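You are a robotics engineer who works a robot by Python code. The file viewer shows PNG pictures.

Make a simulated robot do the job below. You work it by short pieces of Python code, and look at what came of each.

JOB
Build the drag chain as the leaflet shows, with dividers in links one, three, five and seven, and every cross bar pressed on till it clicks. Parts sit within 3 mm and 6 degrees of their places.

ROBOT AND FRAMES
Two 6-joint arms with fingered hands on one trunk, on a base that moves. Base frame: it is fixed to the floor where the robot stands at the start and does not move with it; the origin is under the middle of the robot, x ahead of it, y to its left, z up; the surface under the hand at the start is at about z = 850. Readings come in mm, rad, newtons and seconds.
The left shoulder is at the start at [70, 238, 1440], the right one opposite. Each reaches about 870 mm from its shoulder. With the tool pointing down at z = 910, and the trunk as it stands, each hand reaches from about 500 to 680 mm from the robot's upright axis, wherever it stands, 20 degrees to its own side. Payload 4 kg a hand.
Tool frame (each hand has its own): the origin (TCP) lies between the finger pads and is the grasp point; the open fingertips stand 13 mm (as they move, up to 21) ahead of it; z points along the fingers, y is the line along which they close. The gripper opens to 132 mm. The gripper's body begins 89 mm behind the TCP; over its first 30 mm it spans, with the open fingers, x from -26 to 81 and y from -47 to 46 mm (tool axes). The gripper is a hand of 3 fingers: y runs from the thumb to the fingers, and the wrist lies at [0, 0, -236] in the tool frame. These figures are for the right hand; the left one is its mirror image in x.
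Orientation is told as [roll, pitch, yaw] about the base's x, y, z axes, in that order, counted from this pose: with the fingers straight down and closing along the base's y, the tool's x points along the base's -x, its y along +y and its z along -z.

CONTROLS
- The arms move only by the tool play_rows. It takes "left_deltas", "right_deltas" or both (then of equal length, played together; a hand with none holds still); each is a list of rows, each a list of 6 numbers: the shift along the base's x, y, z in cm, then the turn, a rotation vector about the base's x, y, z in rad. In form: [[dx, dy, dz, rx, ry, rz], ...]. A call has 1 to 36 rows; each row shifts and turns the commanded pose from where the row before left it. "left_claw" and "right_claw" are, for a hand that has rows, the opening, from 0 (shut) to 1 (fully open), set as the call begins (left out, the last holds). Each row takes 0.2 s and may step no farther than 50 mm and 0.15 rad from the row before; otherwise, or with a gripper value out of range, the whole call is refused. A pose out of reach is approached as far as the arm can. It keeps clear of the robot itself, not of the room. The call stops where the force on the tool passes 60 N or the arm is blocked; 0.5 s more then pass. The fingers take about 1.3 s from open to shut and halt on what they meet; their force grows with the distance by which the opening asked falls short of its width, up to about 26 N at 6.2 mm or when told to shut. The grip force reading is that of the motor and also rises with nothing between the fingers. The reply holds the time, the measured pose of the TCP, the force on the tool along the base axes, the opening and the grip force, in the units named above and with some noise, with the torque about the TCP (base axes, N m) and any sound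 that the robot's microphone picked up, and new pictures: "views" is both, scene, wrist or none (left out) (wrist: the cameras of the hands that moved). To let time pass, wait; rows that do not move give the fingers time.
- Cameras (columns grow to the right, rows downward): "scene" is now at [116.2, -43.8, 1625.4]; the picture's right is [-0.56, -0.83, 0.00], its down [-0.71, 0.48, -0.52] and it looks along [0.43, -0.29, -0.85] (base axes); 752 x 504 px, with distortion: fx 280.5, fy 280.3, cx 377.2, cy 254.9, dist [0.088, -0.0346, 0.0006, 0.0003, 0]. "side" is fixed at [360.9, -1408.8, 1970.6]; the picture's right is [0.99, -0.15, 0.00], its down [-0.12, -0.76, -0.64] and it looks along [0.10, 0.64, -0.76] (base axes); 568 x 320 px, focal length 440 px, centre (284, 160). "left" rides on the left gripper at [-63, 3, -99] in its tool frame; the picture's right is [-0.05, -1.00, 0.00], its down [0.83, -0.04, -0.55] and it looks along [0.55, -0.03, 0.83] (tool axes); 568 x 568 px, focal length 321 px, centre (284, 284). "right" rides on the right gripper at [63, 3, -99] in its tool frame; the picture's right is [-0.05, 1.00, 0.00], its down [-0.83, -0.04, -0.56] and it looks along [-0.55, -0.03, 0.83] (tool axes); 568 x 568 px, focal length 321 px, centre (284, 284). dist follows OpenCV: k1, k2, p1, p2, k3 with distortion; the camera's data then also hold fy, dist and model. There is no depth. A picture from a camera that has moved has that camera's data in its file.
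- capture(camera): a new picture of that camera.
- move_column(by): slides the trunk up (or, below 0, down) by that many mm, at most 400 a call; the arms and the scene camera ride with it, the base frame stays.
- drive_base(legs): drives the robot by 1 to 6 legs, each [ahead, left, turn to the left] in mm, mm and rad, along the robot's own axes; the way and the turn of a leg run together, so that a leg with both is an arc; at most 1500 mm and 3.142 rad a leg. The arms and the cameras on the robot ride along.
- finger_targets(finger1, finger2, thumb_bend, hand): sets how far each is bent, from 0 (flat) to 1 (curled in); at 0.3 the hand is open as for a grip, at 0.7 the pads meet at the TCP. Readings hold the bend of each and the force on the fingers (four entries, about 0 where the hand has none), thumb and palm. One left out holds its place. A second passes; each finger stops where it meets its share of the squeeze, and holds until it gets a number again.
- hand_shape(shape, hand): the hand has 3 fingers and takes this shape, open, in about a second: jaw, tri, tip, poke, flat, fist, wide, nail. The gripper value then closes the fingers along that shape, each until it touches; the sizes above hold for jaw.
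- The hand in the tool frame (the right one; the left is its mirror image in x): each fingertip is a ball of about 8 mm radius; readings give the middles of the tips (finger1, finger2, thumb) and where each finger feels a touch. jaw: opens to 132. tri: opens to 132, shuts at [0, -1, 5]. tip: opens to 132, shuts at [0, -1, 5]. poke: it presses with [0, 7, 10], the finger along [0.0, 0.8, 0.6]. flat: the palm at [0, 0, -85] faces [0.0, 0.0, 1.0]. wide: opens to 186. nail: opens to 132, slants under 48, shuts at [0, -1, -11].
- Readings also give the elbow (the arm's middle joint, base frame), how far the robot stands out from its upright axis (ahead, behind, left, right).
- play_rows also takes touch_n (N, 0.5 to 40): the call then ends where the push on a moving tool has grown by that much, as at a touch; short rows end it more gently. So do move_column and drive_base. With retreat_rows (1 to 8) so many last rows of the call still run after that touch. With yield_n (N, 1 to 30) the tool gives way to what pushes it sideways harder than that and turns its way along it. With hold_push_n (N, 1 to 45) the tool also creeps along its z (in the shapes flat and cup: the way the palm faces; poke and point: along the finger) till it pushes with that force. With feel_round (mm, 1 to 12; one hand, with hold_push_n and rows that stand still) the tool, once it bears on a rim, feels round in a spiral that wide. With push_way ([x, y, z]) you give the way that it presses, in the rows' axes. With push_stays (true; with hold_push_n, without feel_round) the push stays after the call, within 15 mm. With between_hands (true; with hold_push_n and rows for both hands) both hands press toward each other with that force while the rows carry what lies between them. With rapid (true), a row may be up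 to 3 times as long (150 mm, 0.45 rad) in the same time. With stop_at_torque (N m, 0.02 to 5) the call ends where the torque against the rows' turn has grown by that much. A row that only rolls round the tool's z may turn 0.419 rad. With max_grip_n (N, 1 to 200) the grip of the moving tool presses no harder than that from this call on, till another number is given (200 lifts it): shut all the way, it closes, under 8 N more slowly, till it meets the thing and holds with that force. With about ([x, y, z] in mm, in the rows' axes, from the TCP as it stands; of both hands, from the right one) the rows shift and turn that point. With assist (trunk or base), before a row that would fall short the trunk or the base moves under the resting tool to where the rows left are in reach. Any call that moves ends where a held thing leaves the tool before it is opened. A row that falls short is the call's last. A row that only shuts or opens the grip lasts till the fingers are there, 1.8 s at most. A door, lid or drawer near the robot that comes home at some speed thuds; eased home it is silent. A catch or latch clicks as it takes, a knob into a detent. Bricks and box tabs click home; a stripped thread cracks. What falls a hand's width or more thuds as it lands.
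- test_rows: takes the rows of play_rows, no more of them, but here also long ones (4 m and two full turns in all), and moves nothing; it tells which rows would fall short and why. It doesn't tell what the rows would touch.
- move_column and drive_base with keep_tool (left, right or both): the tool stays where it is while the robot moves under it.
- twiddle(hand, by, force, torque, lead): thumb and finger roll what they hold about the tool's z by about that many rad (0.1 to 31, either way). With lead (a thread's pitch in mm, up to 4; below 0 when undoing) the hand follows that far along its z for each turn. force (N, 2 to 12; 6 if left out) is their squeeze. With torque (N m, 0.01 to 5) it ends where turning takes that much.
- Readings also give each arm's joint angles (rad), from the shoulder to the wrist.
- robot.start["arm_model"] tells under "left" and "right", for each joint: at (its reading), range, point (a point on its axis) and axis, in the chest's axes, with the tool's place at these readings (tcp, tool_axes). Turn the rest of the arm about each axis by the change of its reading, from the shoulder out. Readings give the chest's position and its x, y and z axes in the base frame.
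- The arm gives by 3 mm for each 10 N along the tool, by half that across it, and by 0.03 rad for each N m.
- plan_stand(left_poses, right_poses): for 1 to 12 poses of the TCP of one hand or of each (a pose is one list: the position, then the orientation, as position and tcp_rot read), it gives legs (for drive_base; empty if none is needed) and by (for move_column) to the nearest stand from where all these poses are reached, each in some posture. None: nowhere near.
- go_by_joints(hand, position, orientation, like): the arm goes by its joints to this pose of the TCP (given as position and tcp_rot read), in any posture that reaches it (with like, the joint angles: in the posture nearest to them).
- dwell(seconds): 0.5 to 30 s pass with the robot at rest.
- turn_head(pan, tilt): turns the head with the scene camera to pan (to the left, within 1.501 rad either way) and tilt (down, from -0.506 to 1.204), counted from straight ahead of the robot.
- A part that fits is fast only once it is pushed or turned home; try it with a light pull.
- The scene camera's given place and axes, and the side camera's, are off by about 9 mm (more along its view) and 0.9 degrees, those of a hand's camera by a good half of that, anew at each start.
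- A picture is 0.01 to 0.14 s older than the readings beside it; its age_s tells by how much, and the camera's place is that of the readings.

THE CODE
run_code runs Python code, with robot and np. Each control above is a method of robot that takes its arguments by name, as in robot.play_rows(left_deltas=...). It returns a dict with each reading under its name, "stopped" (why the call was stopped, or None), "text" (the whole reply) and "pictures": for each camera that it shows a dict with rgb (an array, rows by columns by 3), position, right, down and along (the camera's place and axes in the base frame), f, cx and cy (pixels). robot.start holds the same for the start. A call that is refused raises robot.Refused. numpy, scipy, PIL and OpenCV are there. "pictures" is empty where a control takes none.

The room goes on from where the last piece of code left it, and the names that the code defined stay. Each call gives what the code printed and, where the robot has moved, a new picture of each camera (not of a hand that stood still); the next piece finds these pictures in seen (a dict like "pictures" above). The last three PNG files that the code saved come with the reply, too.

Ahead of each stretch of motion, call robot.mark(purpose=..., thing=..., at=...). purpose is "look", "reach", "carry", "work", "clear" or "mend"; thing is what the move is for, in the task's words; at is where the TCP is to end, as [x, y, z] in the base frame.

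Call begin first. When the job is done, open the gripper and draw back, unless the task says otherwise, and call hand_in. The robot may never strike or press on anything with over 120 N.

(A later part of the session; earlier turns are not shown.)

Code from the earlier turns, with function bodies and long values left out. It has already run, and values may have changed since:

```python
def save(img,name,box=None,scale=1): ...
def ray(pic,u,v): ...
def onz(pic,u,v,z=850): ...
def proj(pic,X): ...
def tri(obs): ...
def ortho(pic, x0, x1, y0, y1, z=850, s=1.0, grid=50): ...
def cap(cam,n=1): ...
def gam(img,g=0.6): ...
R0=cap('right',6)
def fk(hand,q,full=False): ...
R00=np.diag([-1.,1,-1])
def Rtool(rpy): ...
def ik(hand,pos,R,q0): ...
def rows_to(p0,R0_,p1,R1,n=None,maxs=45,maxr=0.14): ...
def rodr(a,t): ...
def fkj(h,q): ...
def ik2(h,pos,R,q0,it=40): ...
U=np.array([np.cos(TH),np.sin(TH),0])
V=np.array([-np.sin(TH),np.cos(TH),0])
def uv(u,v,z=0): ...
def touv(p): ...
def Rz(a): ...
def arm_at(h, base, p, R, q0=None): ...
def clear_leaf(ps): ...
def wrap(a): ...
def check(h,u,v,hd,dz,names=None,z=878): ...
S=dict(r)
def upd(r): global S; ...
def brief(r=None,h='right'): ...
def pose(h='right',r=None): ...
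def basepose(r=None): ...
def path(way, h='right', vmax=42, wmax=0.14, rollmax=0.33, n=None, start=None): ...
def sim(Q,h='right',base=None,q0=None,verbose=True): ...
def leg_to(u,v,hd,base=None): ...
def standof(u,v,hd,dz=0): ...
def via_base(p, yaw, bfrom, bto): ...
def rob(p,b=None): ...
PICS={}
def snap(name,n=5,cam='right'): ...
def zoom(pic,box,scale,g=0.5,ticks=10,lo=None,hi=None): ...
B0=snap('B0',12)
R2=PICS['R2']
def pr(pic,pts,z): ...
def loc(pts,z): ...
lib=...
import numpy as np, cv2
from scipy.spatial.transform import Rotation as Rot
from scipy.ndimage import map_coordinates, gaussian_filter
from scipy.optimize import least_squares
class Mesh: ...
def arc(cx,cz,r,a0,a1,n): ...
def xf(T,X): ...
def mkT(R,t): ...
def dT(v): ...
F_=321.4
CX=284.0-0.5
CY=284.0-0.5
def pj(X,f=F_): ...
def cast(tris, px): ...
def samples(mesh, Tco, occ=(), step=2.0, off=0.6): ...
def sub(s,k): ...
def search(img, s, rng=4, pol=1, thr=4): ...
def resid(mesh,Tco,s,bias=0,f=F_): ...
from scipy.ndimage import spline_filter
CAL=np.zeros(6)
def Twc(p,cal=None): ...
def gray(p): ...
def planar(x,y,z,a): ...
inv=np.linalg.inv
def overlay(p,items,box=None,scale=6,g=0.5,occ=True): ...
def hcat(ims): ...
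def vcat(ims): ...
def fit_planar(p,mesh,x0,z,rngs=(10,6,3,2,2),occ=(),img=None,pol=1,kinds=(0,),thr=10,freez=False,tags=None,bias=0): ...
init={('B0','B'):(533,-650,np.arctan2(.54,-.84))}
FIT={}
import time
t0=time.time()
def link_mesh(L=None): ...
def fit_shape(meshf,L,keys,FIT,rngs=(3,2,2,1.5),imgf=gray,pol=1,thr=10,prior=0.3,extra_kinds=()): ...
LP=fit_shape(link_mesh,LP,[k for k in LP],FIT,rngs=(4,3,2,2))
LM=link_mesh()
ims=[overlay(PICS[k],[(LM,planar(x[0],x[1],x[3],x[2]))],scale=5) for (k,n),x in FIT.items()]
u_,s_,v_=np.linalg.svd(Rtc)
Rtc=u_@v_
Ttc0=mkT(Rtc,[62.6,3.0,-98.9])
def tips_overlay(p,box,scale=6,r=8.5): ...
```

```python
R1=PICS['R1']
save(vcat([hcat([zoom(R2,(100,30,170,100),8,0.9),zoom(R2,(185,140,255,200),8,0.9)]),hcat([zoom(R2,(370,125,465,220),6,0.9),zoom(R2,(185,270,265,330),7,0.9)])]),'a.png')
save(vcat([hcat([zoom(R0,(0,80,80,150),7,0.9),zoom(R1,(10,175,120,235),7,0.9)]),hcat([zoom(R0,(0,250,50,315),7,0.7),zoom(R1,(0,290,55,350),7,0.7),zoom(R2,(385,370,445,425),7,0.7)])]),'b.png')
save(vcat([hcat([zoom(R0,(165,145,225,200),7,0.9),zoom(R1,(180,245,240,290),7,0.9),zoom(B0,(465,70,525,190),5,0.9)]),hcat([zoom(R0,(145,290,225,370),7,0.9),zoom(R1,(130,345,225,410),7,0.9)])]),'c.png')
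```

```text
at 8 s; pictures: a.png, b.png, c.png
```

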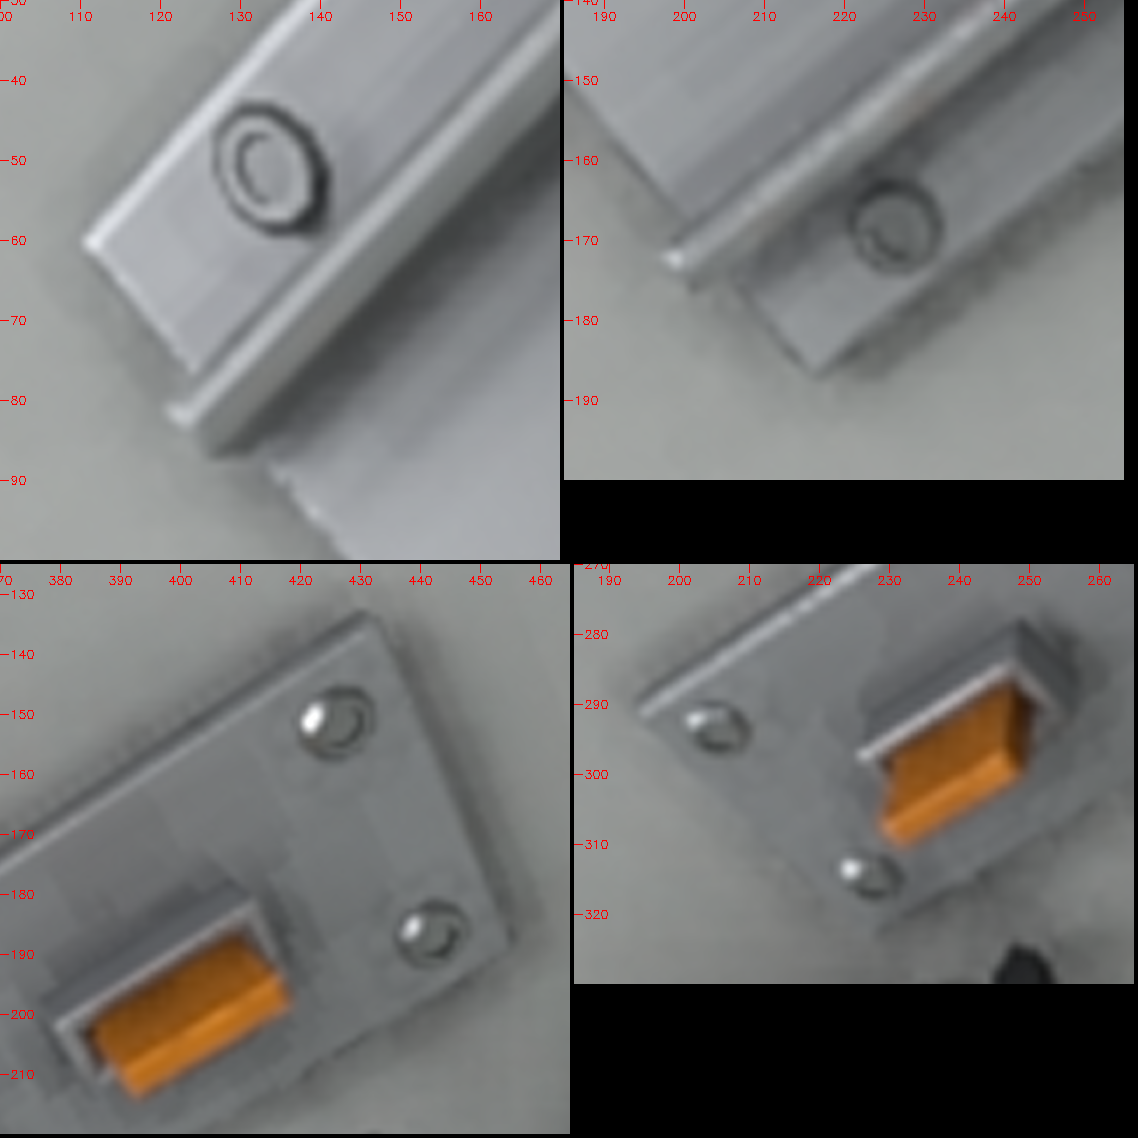

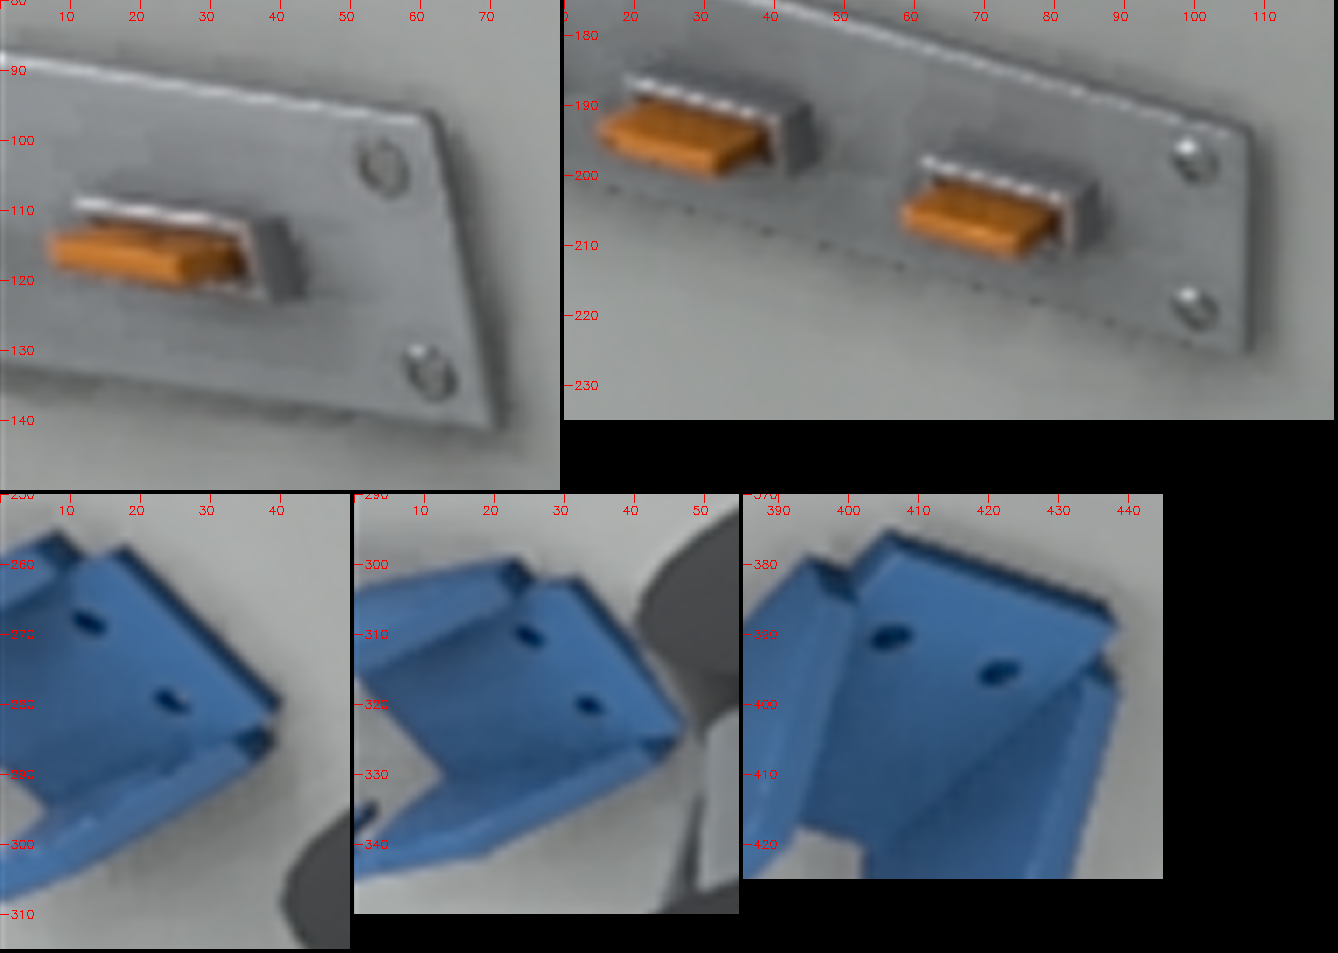

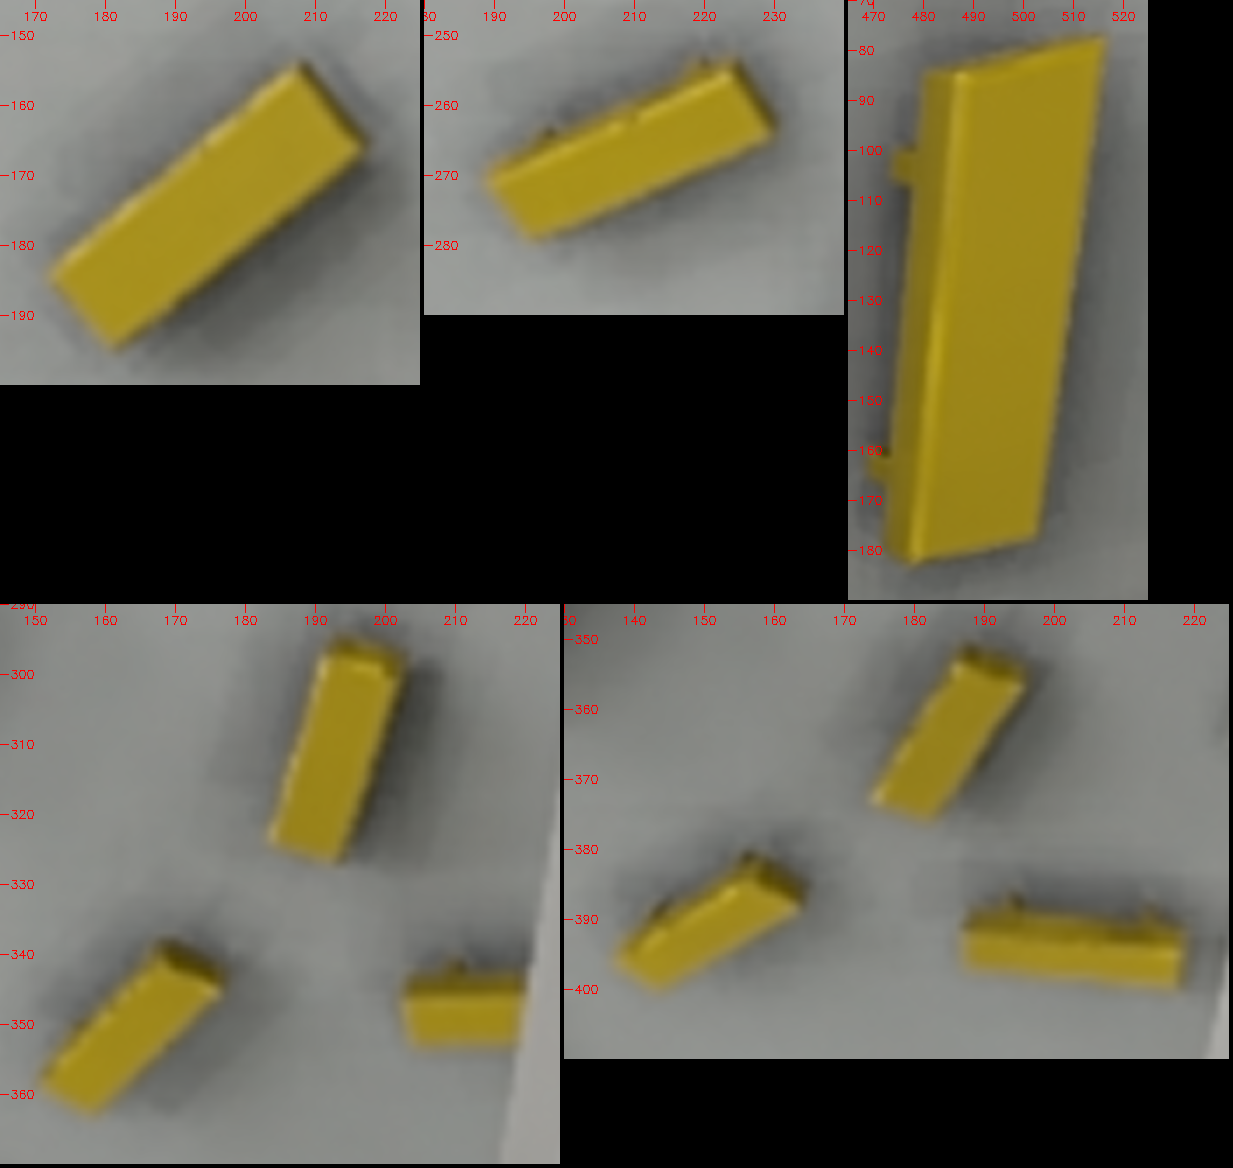

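```python
PT={'ds1':{'R0':(54.8,104),'R1':(100,197.8),'R2':(426,151.3)},
'ds2':{'R0':(61.3,133.3),'R1':(100,219),'R2':(442,186.7)},
'bh1':{'R0':(12.7,268.5),'R1':(25,310),'R2':(406,390.4),'B0':(141.7,245.5)},
'bh2':{'R0':(24.5,279.7),'R1':(33.5,320.2),'R2':(421.4,395.4),'B0':(166.6,258.5)},
'b2a':{'R0':(191,297),'R1':(186,353.5),'B0':(487,84.5)},'b2b':{'R0':(201.7,300),'R1':(196,356),'B0':(516.5,77.5)},
'b2c':{'R0':(193,327),'R1':(182.5,376),'B0':(502.5,177.5)},'b2d':{'R0':(183,324),'R1':(173.5,373),'B0':(478.5,182)},
'b1a':{'R0':(207.5,154.5),'R1':(223.5,255)},'b1b':{'R0':(217.3,166.5),'R1':(230,264)},'b1c':{'R0':(181,195),'R1':(195.5,279.3)},'b1d':{'R0':(172,184.3),'R1':(188.7,270.7)}}
TIPS=[([12,53.5,6.3],(431,243)),([-12.3,53.5,6.2],(419,294)),([-0.5,-54.1,3.6],(153,283)),([12,74,5],(491,241)),([-12,74,5],(473,293)),([0,-75,4],(101,286))]
def bundle(PT,sp=0.8,sr=0.0012,wt=1/2.5):
    views=sorted({v for o in PT.values() for v in o}); names=list(PT)
    X0=np.array([tri([(PICS[v],*uv_) for v,uv_ in PT[n].items()])[0] for n in names])
    T0={v:Twc(PICS[v],np.zeros(6)) for v in views}
    def f(x):
        cal=x[:6]; dv=x[6:6+6*len(views)].reshape(-1,6); X=x[6+6*len(views):].reshape(-1,3); out=[]
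        Tc={v:inv(T0[v]@dT(cal)@dT(d)) for v,d in zip(views,dv)}
        for n,P_ in zip(names,X):
            for v,u_ in PT[n].items(): out.append((pj(xf(Tc[v],P_[None]))[0]-u_)/0.35)
        Tct=inv(Ttc0@dT(cal))
        for t,u_ in TIPS: out.append((pj(xf(Tct,np.array([t],float)))[0]-u_)*wt)
        out+=[cal[:3]/[3,3,5],cal[3:]/0.007,(dv/[sp,sp,sp,sr,sr,sr]).ravel()]
        return np.concatenate(out)
    o=least_squares(f,np.r_[np.zeros(6+6*len(views)),X0.ravel()],x_scale='jac',loss='soft_l1',f_scale=2)
    C=inv(o.jac.T@o.jac)
    print('cal',o.x[:3],o.x[3:6]*1000,'sd',np.sqrt(np.diag(C))[:6]*[1,1,1,1000,1000,1000],'rms',np.sqrt(np.mean(o.fun**2)))
    return o.x[:6],dict(zip(views,o.x[6:6+6*len(views)].reshape(-1,6))),dict(zip(names,o.x[6+6*len(views):].reshape(-1,3)))
c0,_,_=bundle(PT,wt=0)
CAL,dv,XP=bundle(PT)
for k,v in XP.items(): print(k,v)
print({k:v*[1,1,1,1000,1000,1000] for k,v in dv.items()})
print((Ttc0@dT(CAL))[:3,3])
def onzc(p,u,v,z):
    T=Twc(p); d=T[:3,:3]@np.array([(u-CX)/F_,(v-CY)/F_,1]); return T[:3,3]+d*(z-T[2,3])/d[2]
for (k,n),x in FIT.items():
    print(k,n,fit_planar(PICS[k],LM,x[:3],850,rngs=(8,6,4,3,2,2),freez=True))
# rail height: base corner and top corner of the rail's end
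for z in (854,858,860,862,864): print(z,onzc(R2,127,86.5,z),onzc(R2,122.5,82,z),onzc(R2,133,87,853),onzc(R2,124.5,77,853),onzc(R2,199,172.5,z),onzc(R2,201.5,167.5,853))
```

```text
cal [-1.13 -1.45 -2.81] [ -6.32 -10.04  -0.07] sd [1.76 2.56 4.04 3.46 2.95 3.29] rms 0.43406189436095644
cal [-1.   -3.44 -5.09] [-7.07 -7.31 -2.06] sd [0.56 0.61 0.79 3.29 2.34 2.53] rms 0.4777577578035777
ds1 [ 307.18 -619.22  857.06]
ds2 [ 334.61 -624.4   857.57]
bh1 [ 497.31 -765.42  858.45]
bh2 [ 516.45 -759.11  858.26]
b2a [ 550.93 -527.64  867.  ]
b2b [ 558.14 -513.14  865.23]
b2c [ 608.2  -536.83  866.17]
b2d [ 600.67 -550.4   867.65]
b1a [ 362.33 -469.02  866.75]
b1b [ 375.57 -460.61  865.8 ]
b1c [ 404.58 -507.18  867.67]
b1d [ 392.36 -515.52  866.3 ]
{'B0': array([ 0.17, -0.18, -0.02,  0.15,  0.01, -0.02]), 'R0': array([ 0.12, -0.61, -0.24,  0.68,  0.13, -0.07]), 'R1': array([ 0.03,  0.8 ,  0.21, -1.05,  0.  , -0.03]), 'R2': array([-0.42,  0.24,  0.18, -0.13, -0.34,  0.15])}
[  68.33    2.29 -101.23]
B0 B (array([ 529.6 , -651.19,    2.57,  853.42]), (236, 292, 0.15))
B0 E (array([ 668.97, -831.27,    0.26,  854.83]), (154, 162, 0.12))
B0 D (array([ 745.72, -700.87,    0.21,  853.7 ]), (165, 165, 0.13))
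R2 C (array([ 341.43, -851.67,    1.42,  853.72]), (174, 180, 0.11))
R0 A (array([ 414.62, -620.52,   -1.9 ,  853.44]), (164, 172, 0.12))
854 [ 149.23 -720.06  854.  ] [ 146.2  -719.83  854.  ] [ 151.68 -718.14  853.  ] [ 145.55 -717.05  853.  ] [ 209.2  -731.76  854.  ] [ 208.49 -728.23  853.  ]
858 [ 150.34 -718.77  858.  ] [ 147.36 -718.54  858.  ] [ 151.68 -718.14  853.  ] [ 145.55 -717.05  853.  ] [ 209.22 -730.26  858.  ] [ 208.49 -728.23  853.  ]
860 [ 150.89 -718.12  860.  ] [ 147.94 -717.9   860.  ] [ 151.68 -718.14  853.  ] [ 145.55 -717.05  853.  ] [ 209.24 -729.51  860.  ] [ 208.49 -728.23  853.  ]
862 [ 151.44 -717.48  862.  ] [ 148.52 -717.26  862.  ] [ 151.68 -718.14  853.  ] [ 145.55 -717.05  853.  ] [ 209.25 -728.76  862.  ] [ 208.49 -728.23  853.  ]
864 [ 151.99 -716.84  864.  ] [ 149.1  -716.61  864.  ] [ 151.68 -718.14  853.  ] [ 145.55 -717.05  853.  ] [ 209.27 -728.01  864.  ] [ 208.49 -728.23  853.  ]
at 8 s; pictures: none, as the robot has not moved
```

```python
def go(way,claw=None,vmax=42,n=None,show=True,check=False,**kw):
    if not isinstance(way[0],(list,tuple,np.ndarray)): way=[way]
    way=[list(w) for w in way]
    rows,Q=path(way,vmax=vmax,n=n)
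    if check:
        o=sim(Q,verbose=False); t=robot.test_rows(right_deltas=rows)['text']
        if not t.startswith('every row') or o[:,-1].min()<5:
            print(t,o); raise RuntimeError('path')
    if claw is not None: kw['right_claw']=claw
    r=upd(robot.play_rows(right_deltas=rows,**kw))
    if show: brief()
    return r
def near(a,ref): return ref+wrap(a-ref)
xB,_=fit_planar(B0,LM,(529.6,-651.2,2.57),853,rngs=(3,2,2)); print(xB)
tg=[xB[0]+4*np.cos(xB[2]),xB[1]+4*np.sin(xB[2]),877,0,0,xB[2]-np.pi]
robot.mark(purpose='reach',thing='link one',at=tg[:3])
go(tg,vmax=30,check=True)
p=snap('B1',8)
x,q=fit_planar(p,LM,xB[:3],853,rngs=(12,8,6,4,3,2,2),freez=True); print(x,q,tg)
save(overlay(p,[(LM,planar(x[0],x[1],x[3],x[2]))],scale=4,box=(130,130,450,420)),'a.png')
print(S['right_joint angles'],S['chest position'])
```

```text
[ 529.69 -651.27    2.57  853.  ]
t9.2 pos [525.9, -648.5, 875.2] rot [0.001, 0.002, -0.571] F [-0.2, 0.6, 0.6] M [0.0, 0.0, 0.0] w 89.9 gf 0.0 ff [0.1, 0.0, 0.0, 0.0, 0.0, 0.0] stop None ["right joints allow a turn about the tool's z of: [4.189, -1.571]"]
[ 531.26 -650.52    2.57  852.89] (417, 453, 0.26) [np.float64(526.3279369095291), np.float64(-649.1017688538273), 877, 0, 0, np.float64(-0.5718581008945196)]
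[0.089, 0.895, 0.0, 0.815, 0.988, -1.203, -1.295] [-6.6, -113.3, 1438.8]
at 9 s; pictures: scene, right, side, a.png
```

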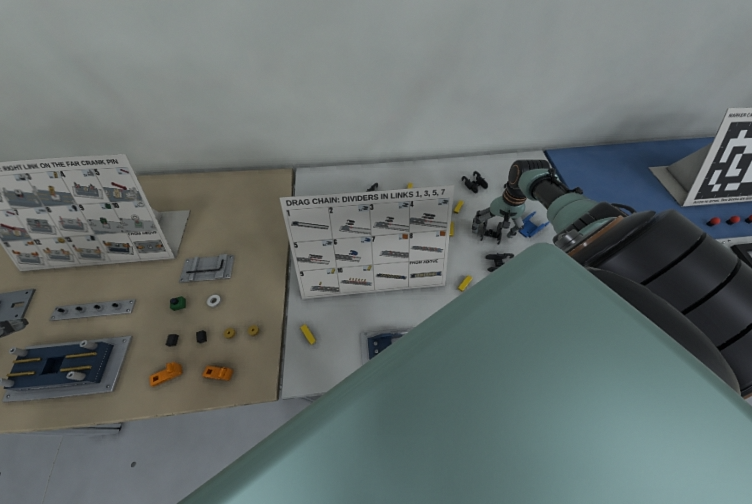

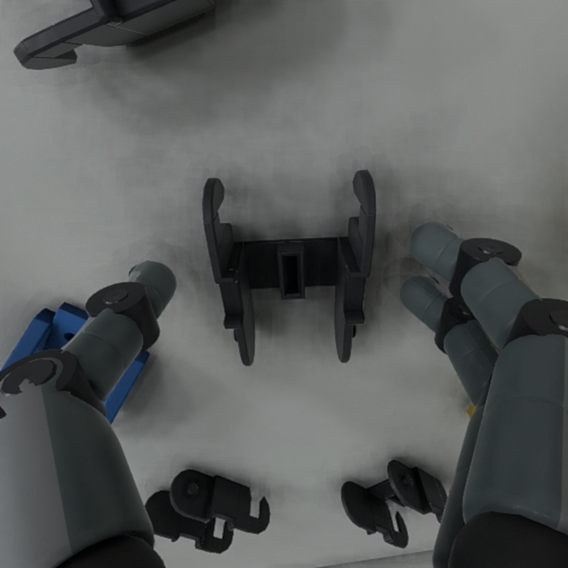

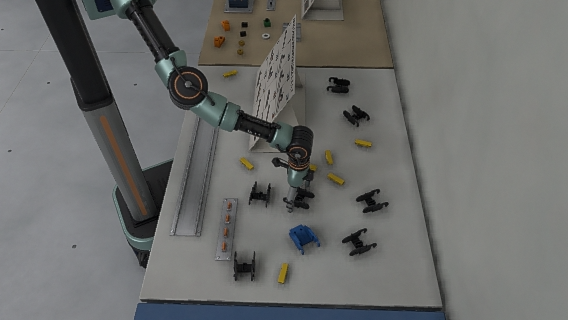

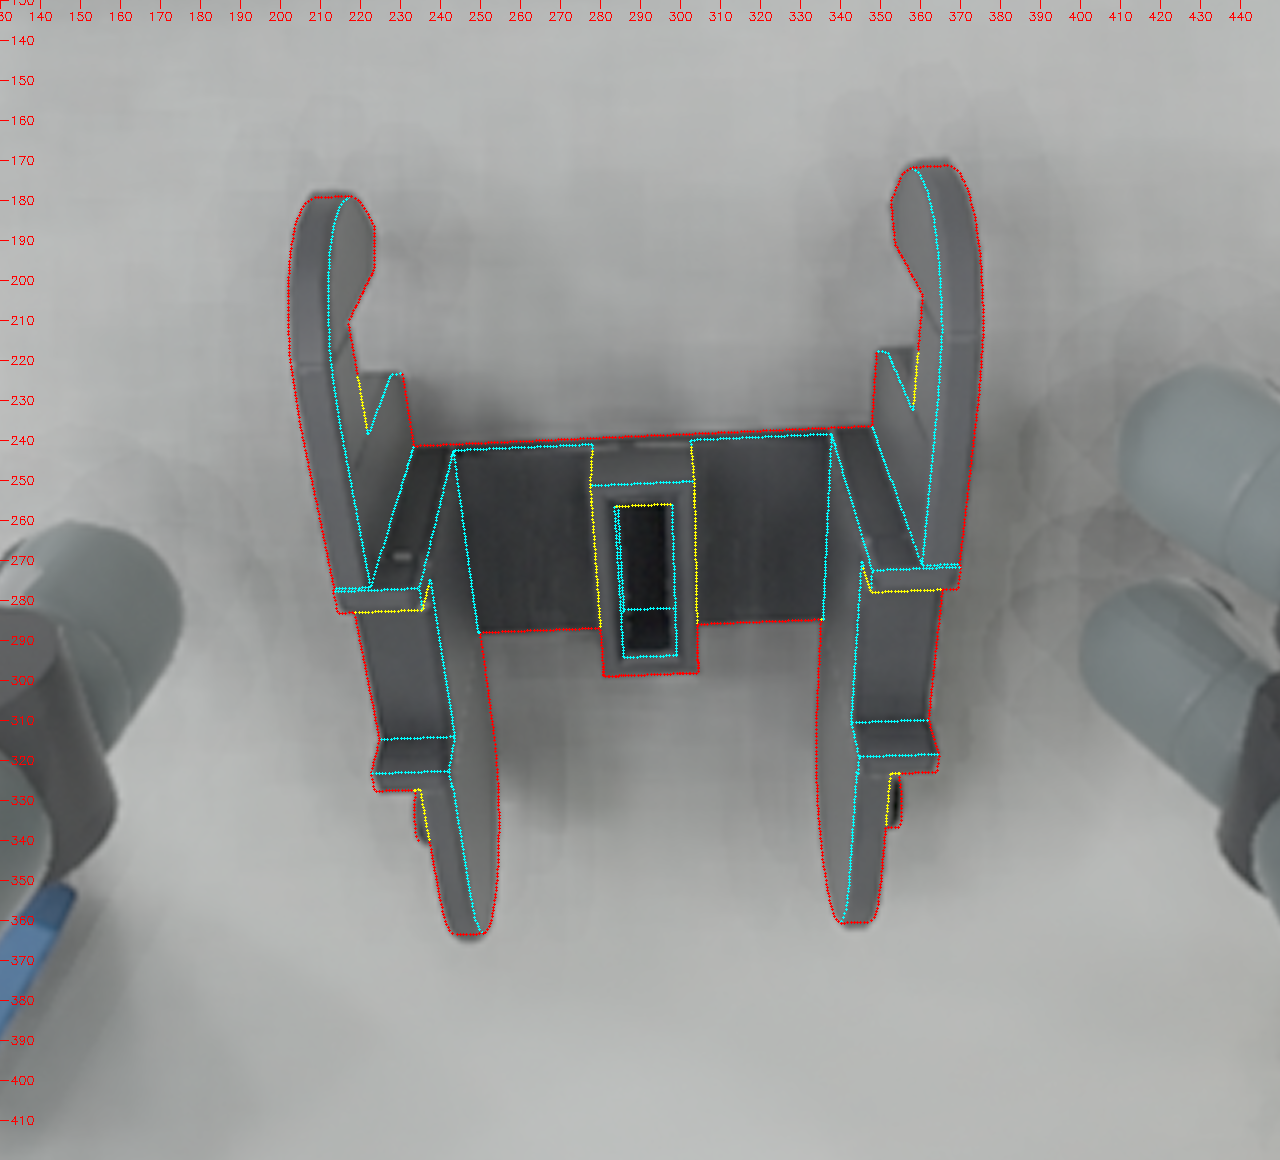

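```python
for kn in list(FIT): FIT[kn]=fit_planar(PICS[kn[0]],LM,FIT[kn][:3],853,rngs=(8,6,4,3,2,2),freez=True)[0]
FIT[('B1','B')]=x.copy()
LP=fit_shape(link_mesh,LP,[k for k in LP],FIT,rngs=(2.5,2,2)); LM=link_mesh()
print({k:round(float(v),2) for k,v in LP.items()})
for kn in list(FIT): print(kn,fit_planar(PICS[kn[0]],LM,FIT[kn][:3],853,rngs=(3,2,2),freez=True))
def Ttc(): return Ttc0@dT(CAL)
def Twt(p): return Twc(p)@inv(Ttc())
FL=np.diag([1.,-1,-1,1])   # tool frame -> upright frame (x toward camera, z up)
def desc(T): return np.r_[T[:3,3],np.rad2deg(Rot.from_matrix(T[:3,:3]).as_euler('xyz'))].round(2)
x=fit_planar(PICS['B1'],LM,FIT[('B1','B')][:3],853,rngs=(3,2,2),freez=True)[0]
H0=FL@inv(Twt(PICS['B1']))@planar(x[0],x[1],x[3],x[2]); print('in hand before',desc(H0),Twt(PICS['B1'])[:3,3])
r=upd(robot.play_rows(right_deltas=[[0]*6],right_claw=0.0)); brief(); print(S['right_fingertips'],S['right_bend'])
p=snap('B2',8)
save(overlay(p,[(LM,Twt(p)@FL@H0)],scale=4,box=(130,130,450,420)),'a.png')
```

```text
med 0.147 2274
med 0.147 2303
med 0.149 2307
{'P': 55.91, 'Hp': 28.54, 'Hs': 23.51, 'Hl': 28.77, 'Hh': 28.37, 'Wo': 27.79, 'Woi': 24.48, 'Wio': 23.43, 'Wi': 20.08, 'm': 11.91, 'lw': 2.41, 'sw': 5.31, 'sm': 7.33, 'stop': 19.19, 'smz': 5.99, 'pr': 3.74, 'pw': 27.44, 'fl': 1.75, 'sx': 11.94, 'sy': 5.3, 'sh': 11.08, 'Rp': 14.27, 'Rh': 14.44, 'tipz': 2.73, 'zc': 14.08, 'bp': 0.38}
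('B0', 'B') (array([ 529.55, -651.14,    2.57,  853.64]), (242, 296, 0.15))
('B0', 'E') (array([ 669.2 , -831.47,    0.26,  854.43]), (154, 162, 0.11))
('B0', 'D') (array([ 745.76, -700.85,    0.21,  853.51]), (168, 168, 0.15))
('R2', 'C') (array([ 341.54, -851.93,    1.42,  853.33]), (175, 181, 0.16))
('R0', 'A') (array([ 414.64, -620.59,   -1.89,  853.16]), (165, 173, 0.14))
('B1', 'B') (array([ 531.2 , -650.48,    2.57,  852.91]), (431, 463, 0.15))
in hand before [ -4.94  -1.04 -23.67  -0.09   0.11  -0.04] [ 526.54 -648.68  876.59]
t11.3 pos [526.3, -648.6, 875.3] rot [-0.001, 0.0, -0.573] F [0.9, -0.9, -0.4] M [-0.04, -0.03, 0.02] w 50.8 gf 26.1 ff [7.8, 7.7, 0.1, 0.0, 15.6, 0.0] stop None ["right joints allow a turn about the tool's z of: [4.189, -1.571]"]
[[12.3, 31.9, 4.7], [-12.4, 31.7, 5.3], [-0.4, -35.7, 4.5]] [0.56, 0.56, 0.54]
at 11 s; pictures: scene, right, side, a.png
```

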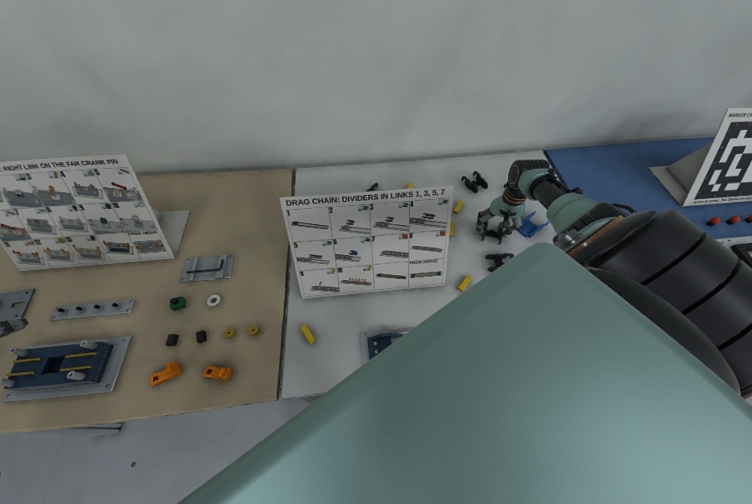

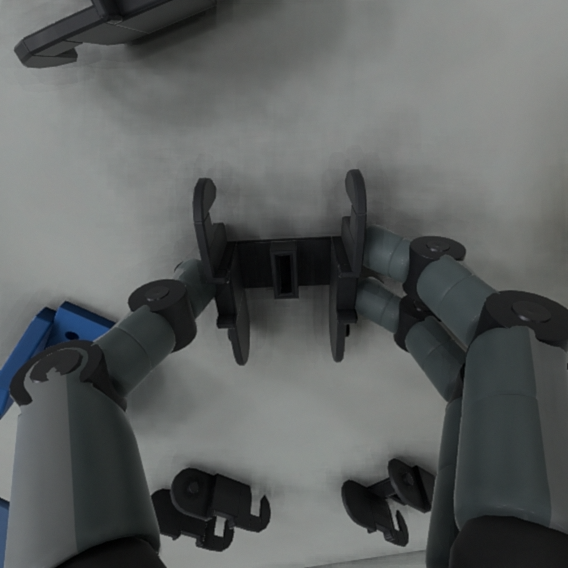

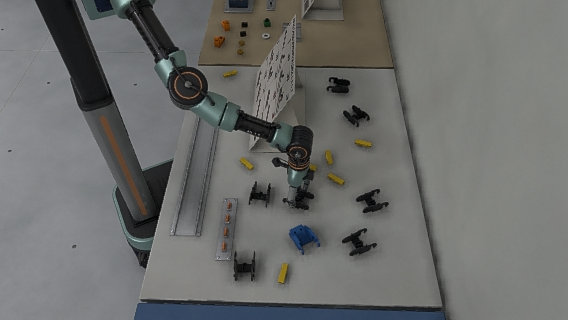

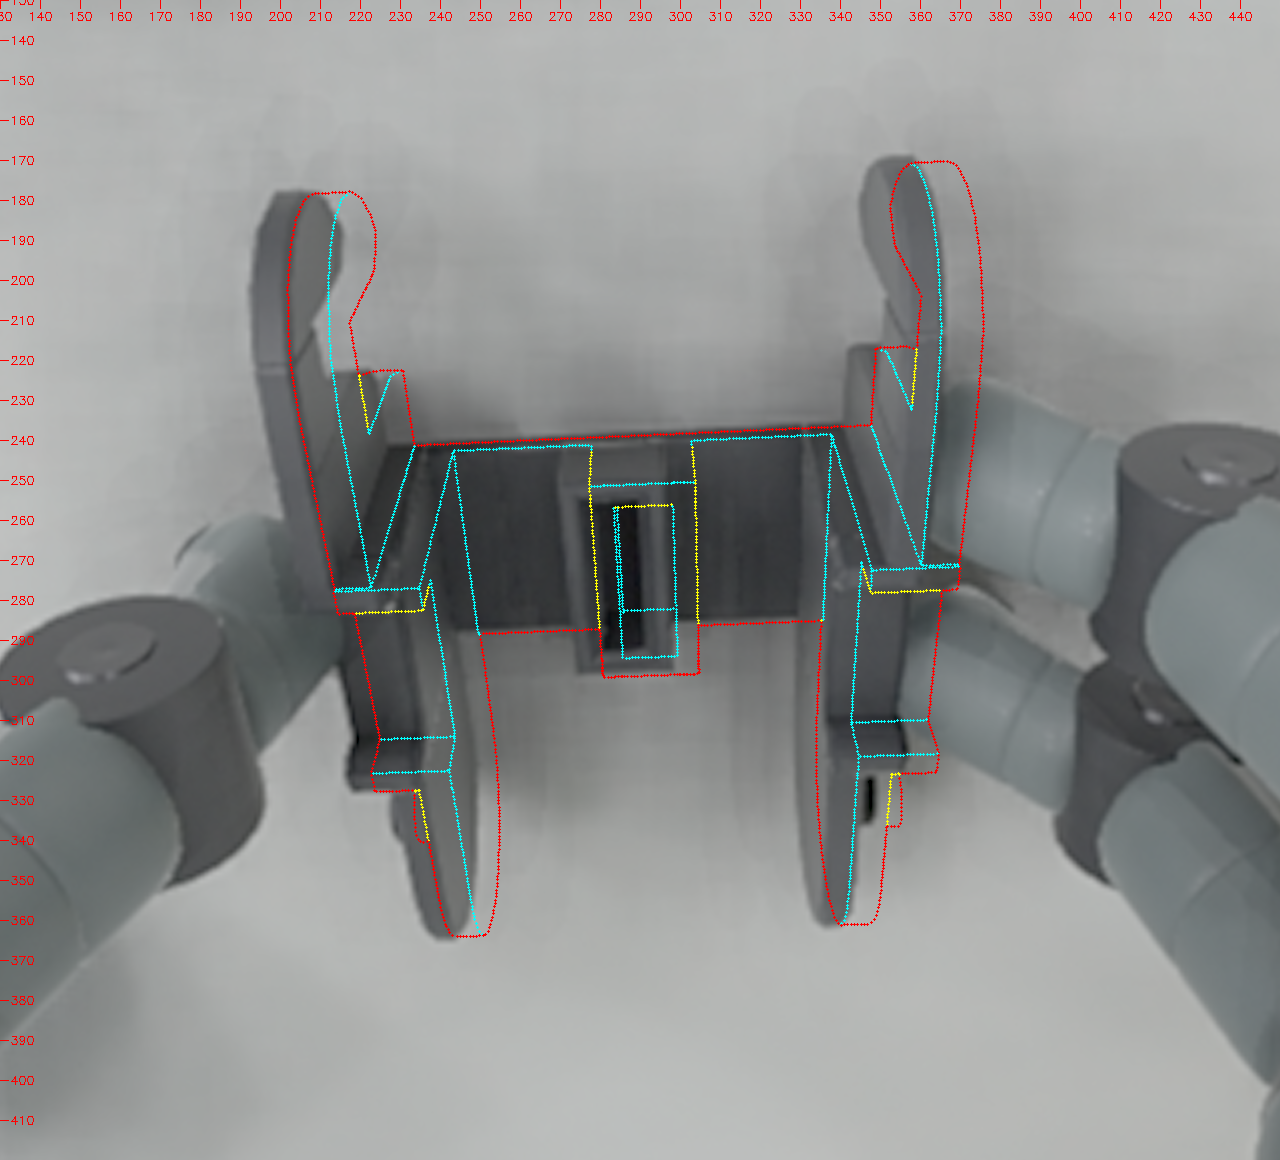

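```python
def tric(obs):
    A=np.zeros((3,3));b=np.zeros(3)
    for p,u,v in obs:
        T=Twc(p); d=T[:3,:3]@np.array([(u-CX)/F_,(v-CY)/F_,1]); d/=np.linalg.norm(d); M=np.eye(3)-np.outer(d,d); A+=M;b+=M@T[:3,3]
    X=np.linalg.solve(A,b); return X,[np.round(pj(xf(inv(Twc(p)),X[None]))[0]-[u,v],1) for p,u,v in obs]
def r1(a,b): return (567-(50+a/8-0.44),567-(290+b/8-0.44))
def r0(a,b): return (400+a/7-0.43,b/7-0.43)
pts={'s1':((742,218),(417,508)),'s2':((665,403),(497,390)),'tr':((690,675),(498,220)),'floorfront_far':((325,428),(780,425)),'floorback_far':((718,572),(470,278)),'floorback_near':((932,72),(255,585)),'thick_front_far_top':((380,505),(735,315)),'thick_back_far_top':((555,535),(605,268)),'tip_far':((120,428),(943,442))}
for k,(a,b) in pts.items():
    X,e=tric([(R0,*r0(*a)),(R1,*r1(*b))]); print(k,X,touv(X),e)
for q in [(133.5,51),(226.3,168.5)]: X=onzc(R2,*q,856); print(X,touv(X))
for q in [r1(192,660),r1(498,220)]: X=onzc(R1,*q,856); print(X,touv(X))
def fit6(p,mesh,Tco,rngs=(10,6,4,2,2),occ=(),img=None,pol=1,thr=10,sel=None,prior=None,kinds=(0,),step=1.5):
    img=gray(p) if img is None else img; T0=Tco.copy(); v=np.zeros(6)
    w=np.array([0.02,0.02,0.02,2,2,2]) if prior is None else np.array(prior)
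    for rg in rngs:
        s=samples(mesh,T0@dT(v),occ,step=step); s=sub(s,np.isin(s['kind'],kinds))
        if sel is not None: s=sub(s,sel(s))
        n0=len(s['t']); s=search(img,s,rg,pol,thr)
        o=least_squares(lambda v: np.r_[resid(mesh,T0@dT(v),s),v*w],v,loss='cauchy',f_scale=max(0.3,rg/4),x_scale=[1,1,1,.02,.02,.02]); v=o.x
    return T0@dT(v),(len(s['t']),n0,round(float(np.median(np.abs(o.fun))),2))
def inhand(p,mesh,H,**kw):
    T,q=fit6(p,mesh,inv(Ttc())@FL@H,**kw); return FL@Ttc()@T,q
H1,q=inhand(PICS['B2'],LM,H0@dT([0,3,0,0,0,0])); print(desc(H1),q)
```

```text
s1 [ 272.3  -179.87  861.67] [ 299.17 -130.38] [array([ 0., -0.]), array([-0., -0.])]
s2 [ 291.77 -184.46  862.83] [ 319.14 -131.55] [array([-0.2,  0.1]), array([0.1, 0. ])]
tr [ 325.17 -165.15  851.96] [ 348.72 -106.78] [array([-0.5,  0.1]), array([0.3, 0. ])]
floorfront_far [ 292.23 -228.46  860.35] [ 327.16 -174.82] [array([-0.5,  0.1]), array([0.3, 0. ])]
floorback_far [ 312.09 -168.37  857.32] [ 336.39 -112.2 ] [array([-0.6,  0.1]), array([0.4, 0. ])]
floorback_near [ 258.62 -159.57  859.38] [ 282.21 -112.73] [array([-0.1,  0. ]), array([0.1, 0. ])]
thick_front_far_top [ 300.55 -227.1   881.54] [ 335.12 -172.04] [array([ 0.7, -0.2]), array([-0.5, -0. ])]
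thick_back_far_top [ 305.15 -204.87  882.9 ] [ 335.83 -149.35] [array([-0.1,  0. ]), array([0.1, 0. ])]
tip_far [ 290.59 -257.23  865.47] [ 330.49 -203.44] [array([ 0.3, -0.1]), array([-0.2, -0. ])]
[ 144.11 -701.49  856.  ] [ 262.57 -666.26]
[ 220.9  -716.25  856.  ] [ 340.75 -667.6 ]
[ 247.55 -153.42  856.  ] [ 270.24 -108.57]
[ 323.32 -168.23  856.  ] [ 347.43 -110.13]
[ -4.49   1.87 -23.68   0.06  -0.24   0.22] (511, 624, 0.12)
at 11 s; pictures: none, as the robot has not moved
```

```python
def tool_for(Tl,H):
    T=Tl@inv(H)@FL; e=Rot.from_matrix(T[:3,:3]@R00).as_euler('xyz'); return np.r_[T[:3,3],e]
TA=np.deg2rad(79.37)
c1=uv(307.6,-217); T1=planar(c1[0],c1[1],854.5,TA)
g=tool_for(T1,H1); print(g)
hov=g+[0,0,42,0,0,0]
robot.mark(purpose='carry',thing='link one',at=list(g[:3]))
p0=pose()[0]
go([[p0[0]-3,p0[1]+2,p0[2]+40,0,0,-0.58],[400,-565,940,0,0,-1.0],[295,-390,935,0,0,-1.55],hov],check=True)
p=snap('T1h',8)
H2,q=inhand(p,LM,H1,rngs=(4,3,2,2)); print(desc(H2),q)
save(zoom(p,(130,0,450,380),3.5,0.6),'a.png')
```

```text
[ 268.38 -262.5   878.16    0.     -0.     -1.76]
right hand would fall short: row 5, 6, 7, 8, 9, 10, 11 (row 5: the arm can't take that pose from this posture; short by 22.0 mm and 0.07 rad; another posture of the arm reaches the last pose; with assist the robot looks for a place from which the rows are in reach)
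right fingertips at the last pose, as now bent (base frame): [[302.0, -257.0, 917.0], [297.0, -281.0, 917.0], [233.0, -256.0, 918.0]] [[  0.13   0.88   0.     0.77   0.96  -1.2   -1.32   0.   148.07]
 [  0.08   0.92   0.     0.86   1.    -1.23  -1.27   0.01 151.38]
 [ -0.02   0.99   0.     0.99   1.08  -1.25  -1.18   0.05 155.41]
 [ -0.19   1.08   0.     1.15   1.19  -1.21  -1.02   0.11 150.76]
 [ -0.5    1.26   0.     1.38   1.37  -1.02  -0.73   0.   144.35]
 [ -0.6    1.24   0.     1.58   1.29  -0.99  -0.42  18.85 129.11]
 [ -0.64   1.22   0.     1.76   1.19  -1.02  -0.13  53.43 111.35]
 [ -0.7    1.21   0.     1.88   1.16  -1.03   0.05  69.13 118.2 ]
 [ -0.76   1.2    0.     1.99   1.12  -1.03   0.25  74.95 135.44]
 [ -0.82   1.2    0.     2.09   1.04  -1.03   0.46  67.14 157.79]
 [ -1.15   1.84   0.     2.18   0.81  -0.52   1.28  45.42 182.76]
 [ -1.15   1.86   0.     2.25   0.53  -0.65   1.69  52.7  187.18]
 [ -1.15   2.18   0.     2.32   0.29  -0.65   2.29 114.31 196.4 ]
 [ -1.15   2.51   0.     2.38   0.13  -0.69   2.8  152.91 210.07]
 [ -1.15   2.57   0.     2.39   0.    -0.71   3.24 175.18 214.06]
 [ -1.15   2.57   0.     2.39  -0.08  -0.72   3.52 199.69 213.61]
 [ -1.15   2.57   0.     2.38  -0.12  -0.73   3.65 212.7  212.84]]
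Traceback (most recent call last):
  File "code23", line 10, in <module>
    go([[p0[0]-3,p0[1]+2,p0[2]+40,0,0,-0.58],[400,-565,940,0,0,-1.0],[295,-390,935,0,0,-1.55],hov],check=True)
    ~~^^^^^^^^^^^^^^^^^^^^^^^^^^^^^^^^^^^^^^^^^^^^^^^^^^^^^^^^^^^^^^^^^^^^^^^^^^^^^^^^^^^^^^^^^^^^^^^^^^^^^^^^
  File "code20", line 9, in go
    print(t,o); raise RuntimeError('path')
                ^^^^^^^^^^^^^^^^^^^^^^^^^^
RuntimeError: path
at 11 s; pictures: scene, side
```

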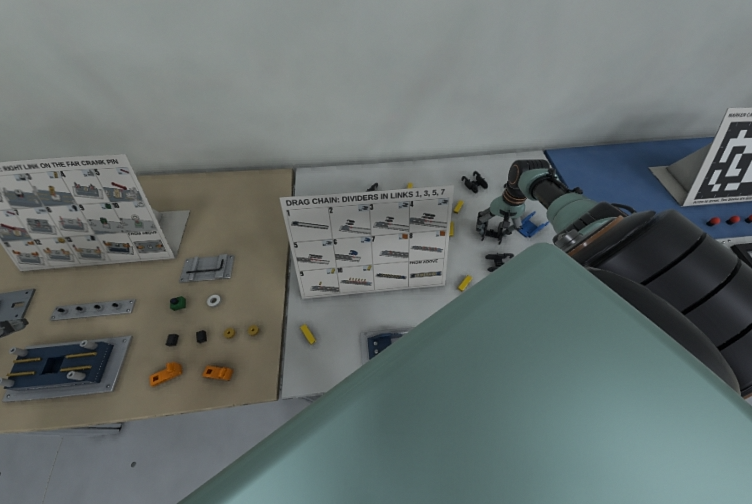

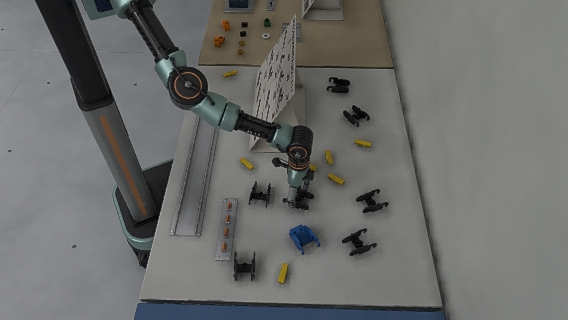

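```python
def leaf_d(P_):
    P_=np.atleast_2d(P_); u=P_@U; v=P_@V
    s=np.clip(((u-462)*150+(P_[:,2]-850)*270)/(150**2+270**2),0,1)
    dv=np.maximum(0,np.maximum(v-75,-348-v))
    d1=np.sqrt((u-462-150*s)**2+(P_[:,2]-850-270*s)**2+dv**2)
    # the stand behind the sheet: triangle prism u 462..650
    zt=850+np.clip((u-462)*1.8,0,200); du=np.maximum(0,np.maximum(462-u,u-655))
    d2=np.sqrt(du**2+np.maximum(0,P_[:,2]-zt)**2+np.maximum(0,np.maximum(v-30,-305-v))**2)
    return np.minimum(d1,d2)
HP=np.array([[x,y,z,r] for x,y,z,r in [(40,26,15,8),(40,-26,15,8),(-48,24,15,8),(-48,-24,15,8),(12,55,0,12),(-12,55,0,12),(0,-55,0,12),(12,65,-40,18),(-12,65,-40,18),(0,-65,-40,18),(0,0,-105,48),(70,3,-105,22),(0,0,-170,40),(0,0,-236,48)]],float)
def hand_clear(w):
    return (leaf_d(HP[:,:3]@Rtool(w[3:]).T+w[:3])-HP[:,3]).min()
def rate(way,base=None,start=None,q0=None):
    rows,Q=path(way,start=start); o=sim(Q,verbose=False,base=base,q0=q0)
    return dict(n=len(rows),err=o[:,7].max().round(1),q1=o[:,0].min().round(2),q2=(o[:,1].min().round(2),o[:,1].max().round(2)),q4=(o[:,3].min().round(2),o[:,3].max().round(2)),q6=o[:,5].min().round(2),q7=(o[:,6].min().round(2),o[:,6].max().round(2)),arm=int(o[:,8].min()),hand=int(min(hand_clear(w) for w in Q)))
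np.set_printoptions(legacy='1.25')
for a,b_,z in [((440,-530),(335,-385),922),((450,-540),(345,-400),922),((430,-520),(330,-370),918)]:
    way=[[p0[0]-5,p0[1]+4,p0[2]+35,0,0,-0.58],[*a,z,0,0,-1.0],[*b_,z,0,0,-1.55],hov]
    print(a,b_,rate(way))
```

```text
(440, -530) (335, -385) {'n': 15, 'err': 0.2, 'q1': -0.69, 'q2': (-0.08, 1.23), 'q4': (0.77, 2.28), 'q6': -1.65, 'q7': (-1.32, 0.73), 'arm': 92, 'hand': -9}
(450, -540) (345, -400) {'n': 16, 'err': 0.2, 'q1': -0.69, 'q2': (-0.08, 1.22), 'q4': (0.77, 2.28), 'q6': -1.65, 'q7': (-1.32, 0.75), 'arm': 90, 'hand': -7}
(430, -520) (330, -370) {'n': 15, 'err': 0.2, 'q1': -0.67, 'q2': (-0.08, 1.21), 'q4': (0.77, 2.28), 'q6': -1.64, 'q7': (-1.32, 0.67), 'arm': 93, 'hand': -9}
at 11 s; pictures: none, as the robot has not moved
```

```python
b=basepose(); b2=(b[0],b[1],b[2],50)
stt=np.r_[p0+[0,0,50],S['right_tcp_rot']]
for a,b_,z in [((400,-565),(295,-390),925),((385,-565),(290,-400),925),((380,-580),(280,-420),922)]:
    way=[[*a,z,0,0,-1.0],[*b_,z,0,0,-1.55],hov]
    print(a,b_,rate(way,base=b2,start=stt))
```

```text
(400, -565) (295, -390) {'n': 13, 'err': 0.3, 'q1': -0.81, 'q2': (-0.06, 1.16), 'q4': (0.77, 2.13), 'q6': -1.49, 'q7': (-1.32, 0.61), 'arm': 142, 'hand': 39}
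(385, -565) (290, -400) {'n': 13, 'err': 0.2, 'q1': -0.87, 'q2': (-0.06, 1.2), 'q4': (0.77, 2.13), 'q6': -1.49, 'q7': (-1.32, 0.64), 'arm': 149, 'hand': 50}
(380, -580) (280, -420) {'n': 14, 'err': 0.2, 'q1': -0.96, 'q2': (-0.06, 1.26), 'q4': (0.77, 2.13), 'q6': -1.49, 'q7': (-1.32, 0.68), 'arm': 155, 'hand': 67}
at 11 s; pictures: none, as the robot has not moved
```

```python
robot.mark(purpose='carry',thing='link one',at=list(g[:3]))
r=upd(robot.move_column(by=50)); brief(); print(S['trunk travel left (down, up)'])
go([[395,-565,925,0,0,-1.0],[292,-392,925,0,0,-1.55],hov],check=True)
p=snap('T1h',8)
H2,q=inhand(p,LM,H1,rngs=(4,3,2,2)); print(desc(H2),q)
save(zoom(p,(130,0,450,380),3.5,0.6),'a.png')
```

```text
t12.5 pos [525.6, -647.1, 925.1] rot [-0.001, 0.0, -0.573] F [-0.2, -0.3, 0.6] M [-0.01, 0.04, 0.02] w 50.5 gf 25.8 ff [12.2, 12.2, 0.1, 0.1, 24.5, 0.0] stop None []
[-935.0, 5.0]
t16.2 pos [268.3, -263.8, 918.3] rot [0.004, -0.007, -1.762] F [-0.1, 0.4, -0.1] M [-0.03, 0.02, 0.0] w 50.1 gf 26.1 ff [12.1, 12.0, 0.0, 0.1, 24.2, 0.0] stop None ["right joints allow a turn about the tool's z of: [2.443, -3.491]"]
[ -5.03   1.64 -23.5    0.28  -0.22   0.21] (542, 624, 0.13)
at 16 s; pictures: scene, right, left, side, a.png
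```

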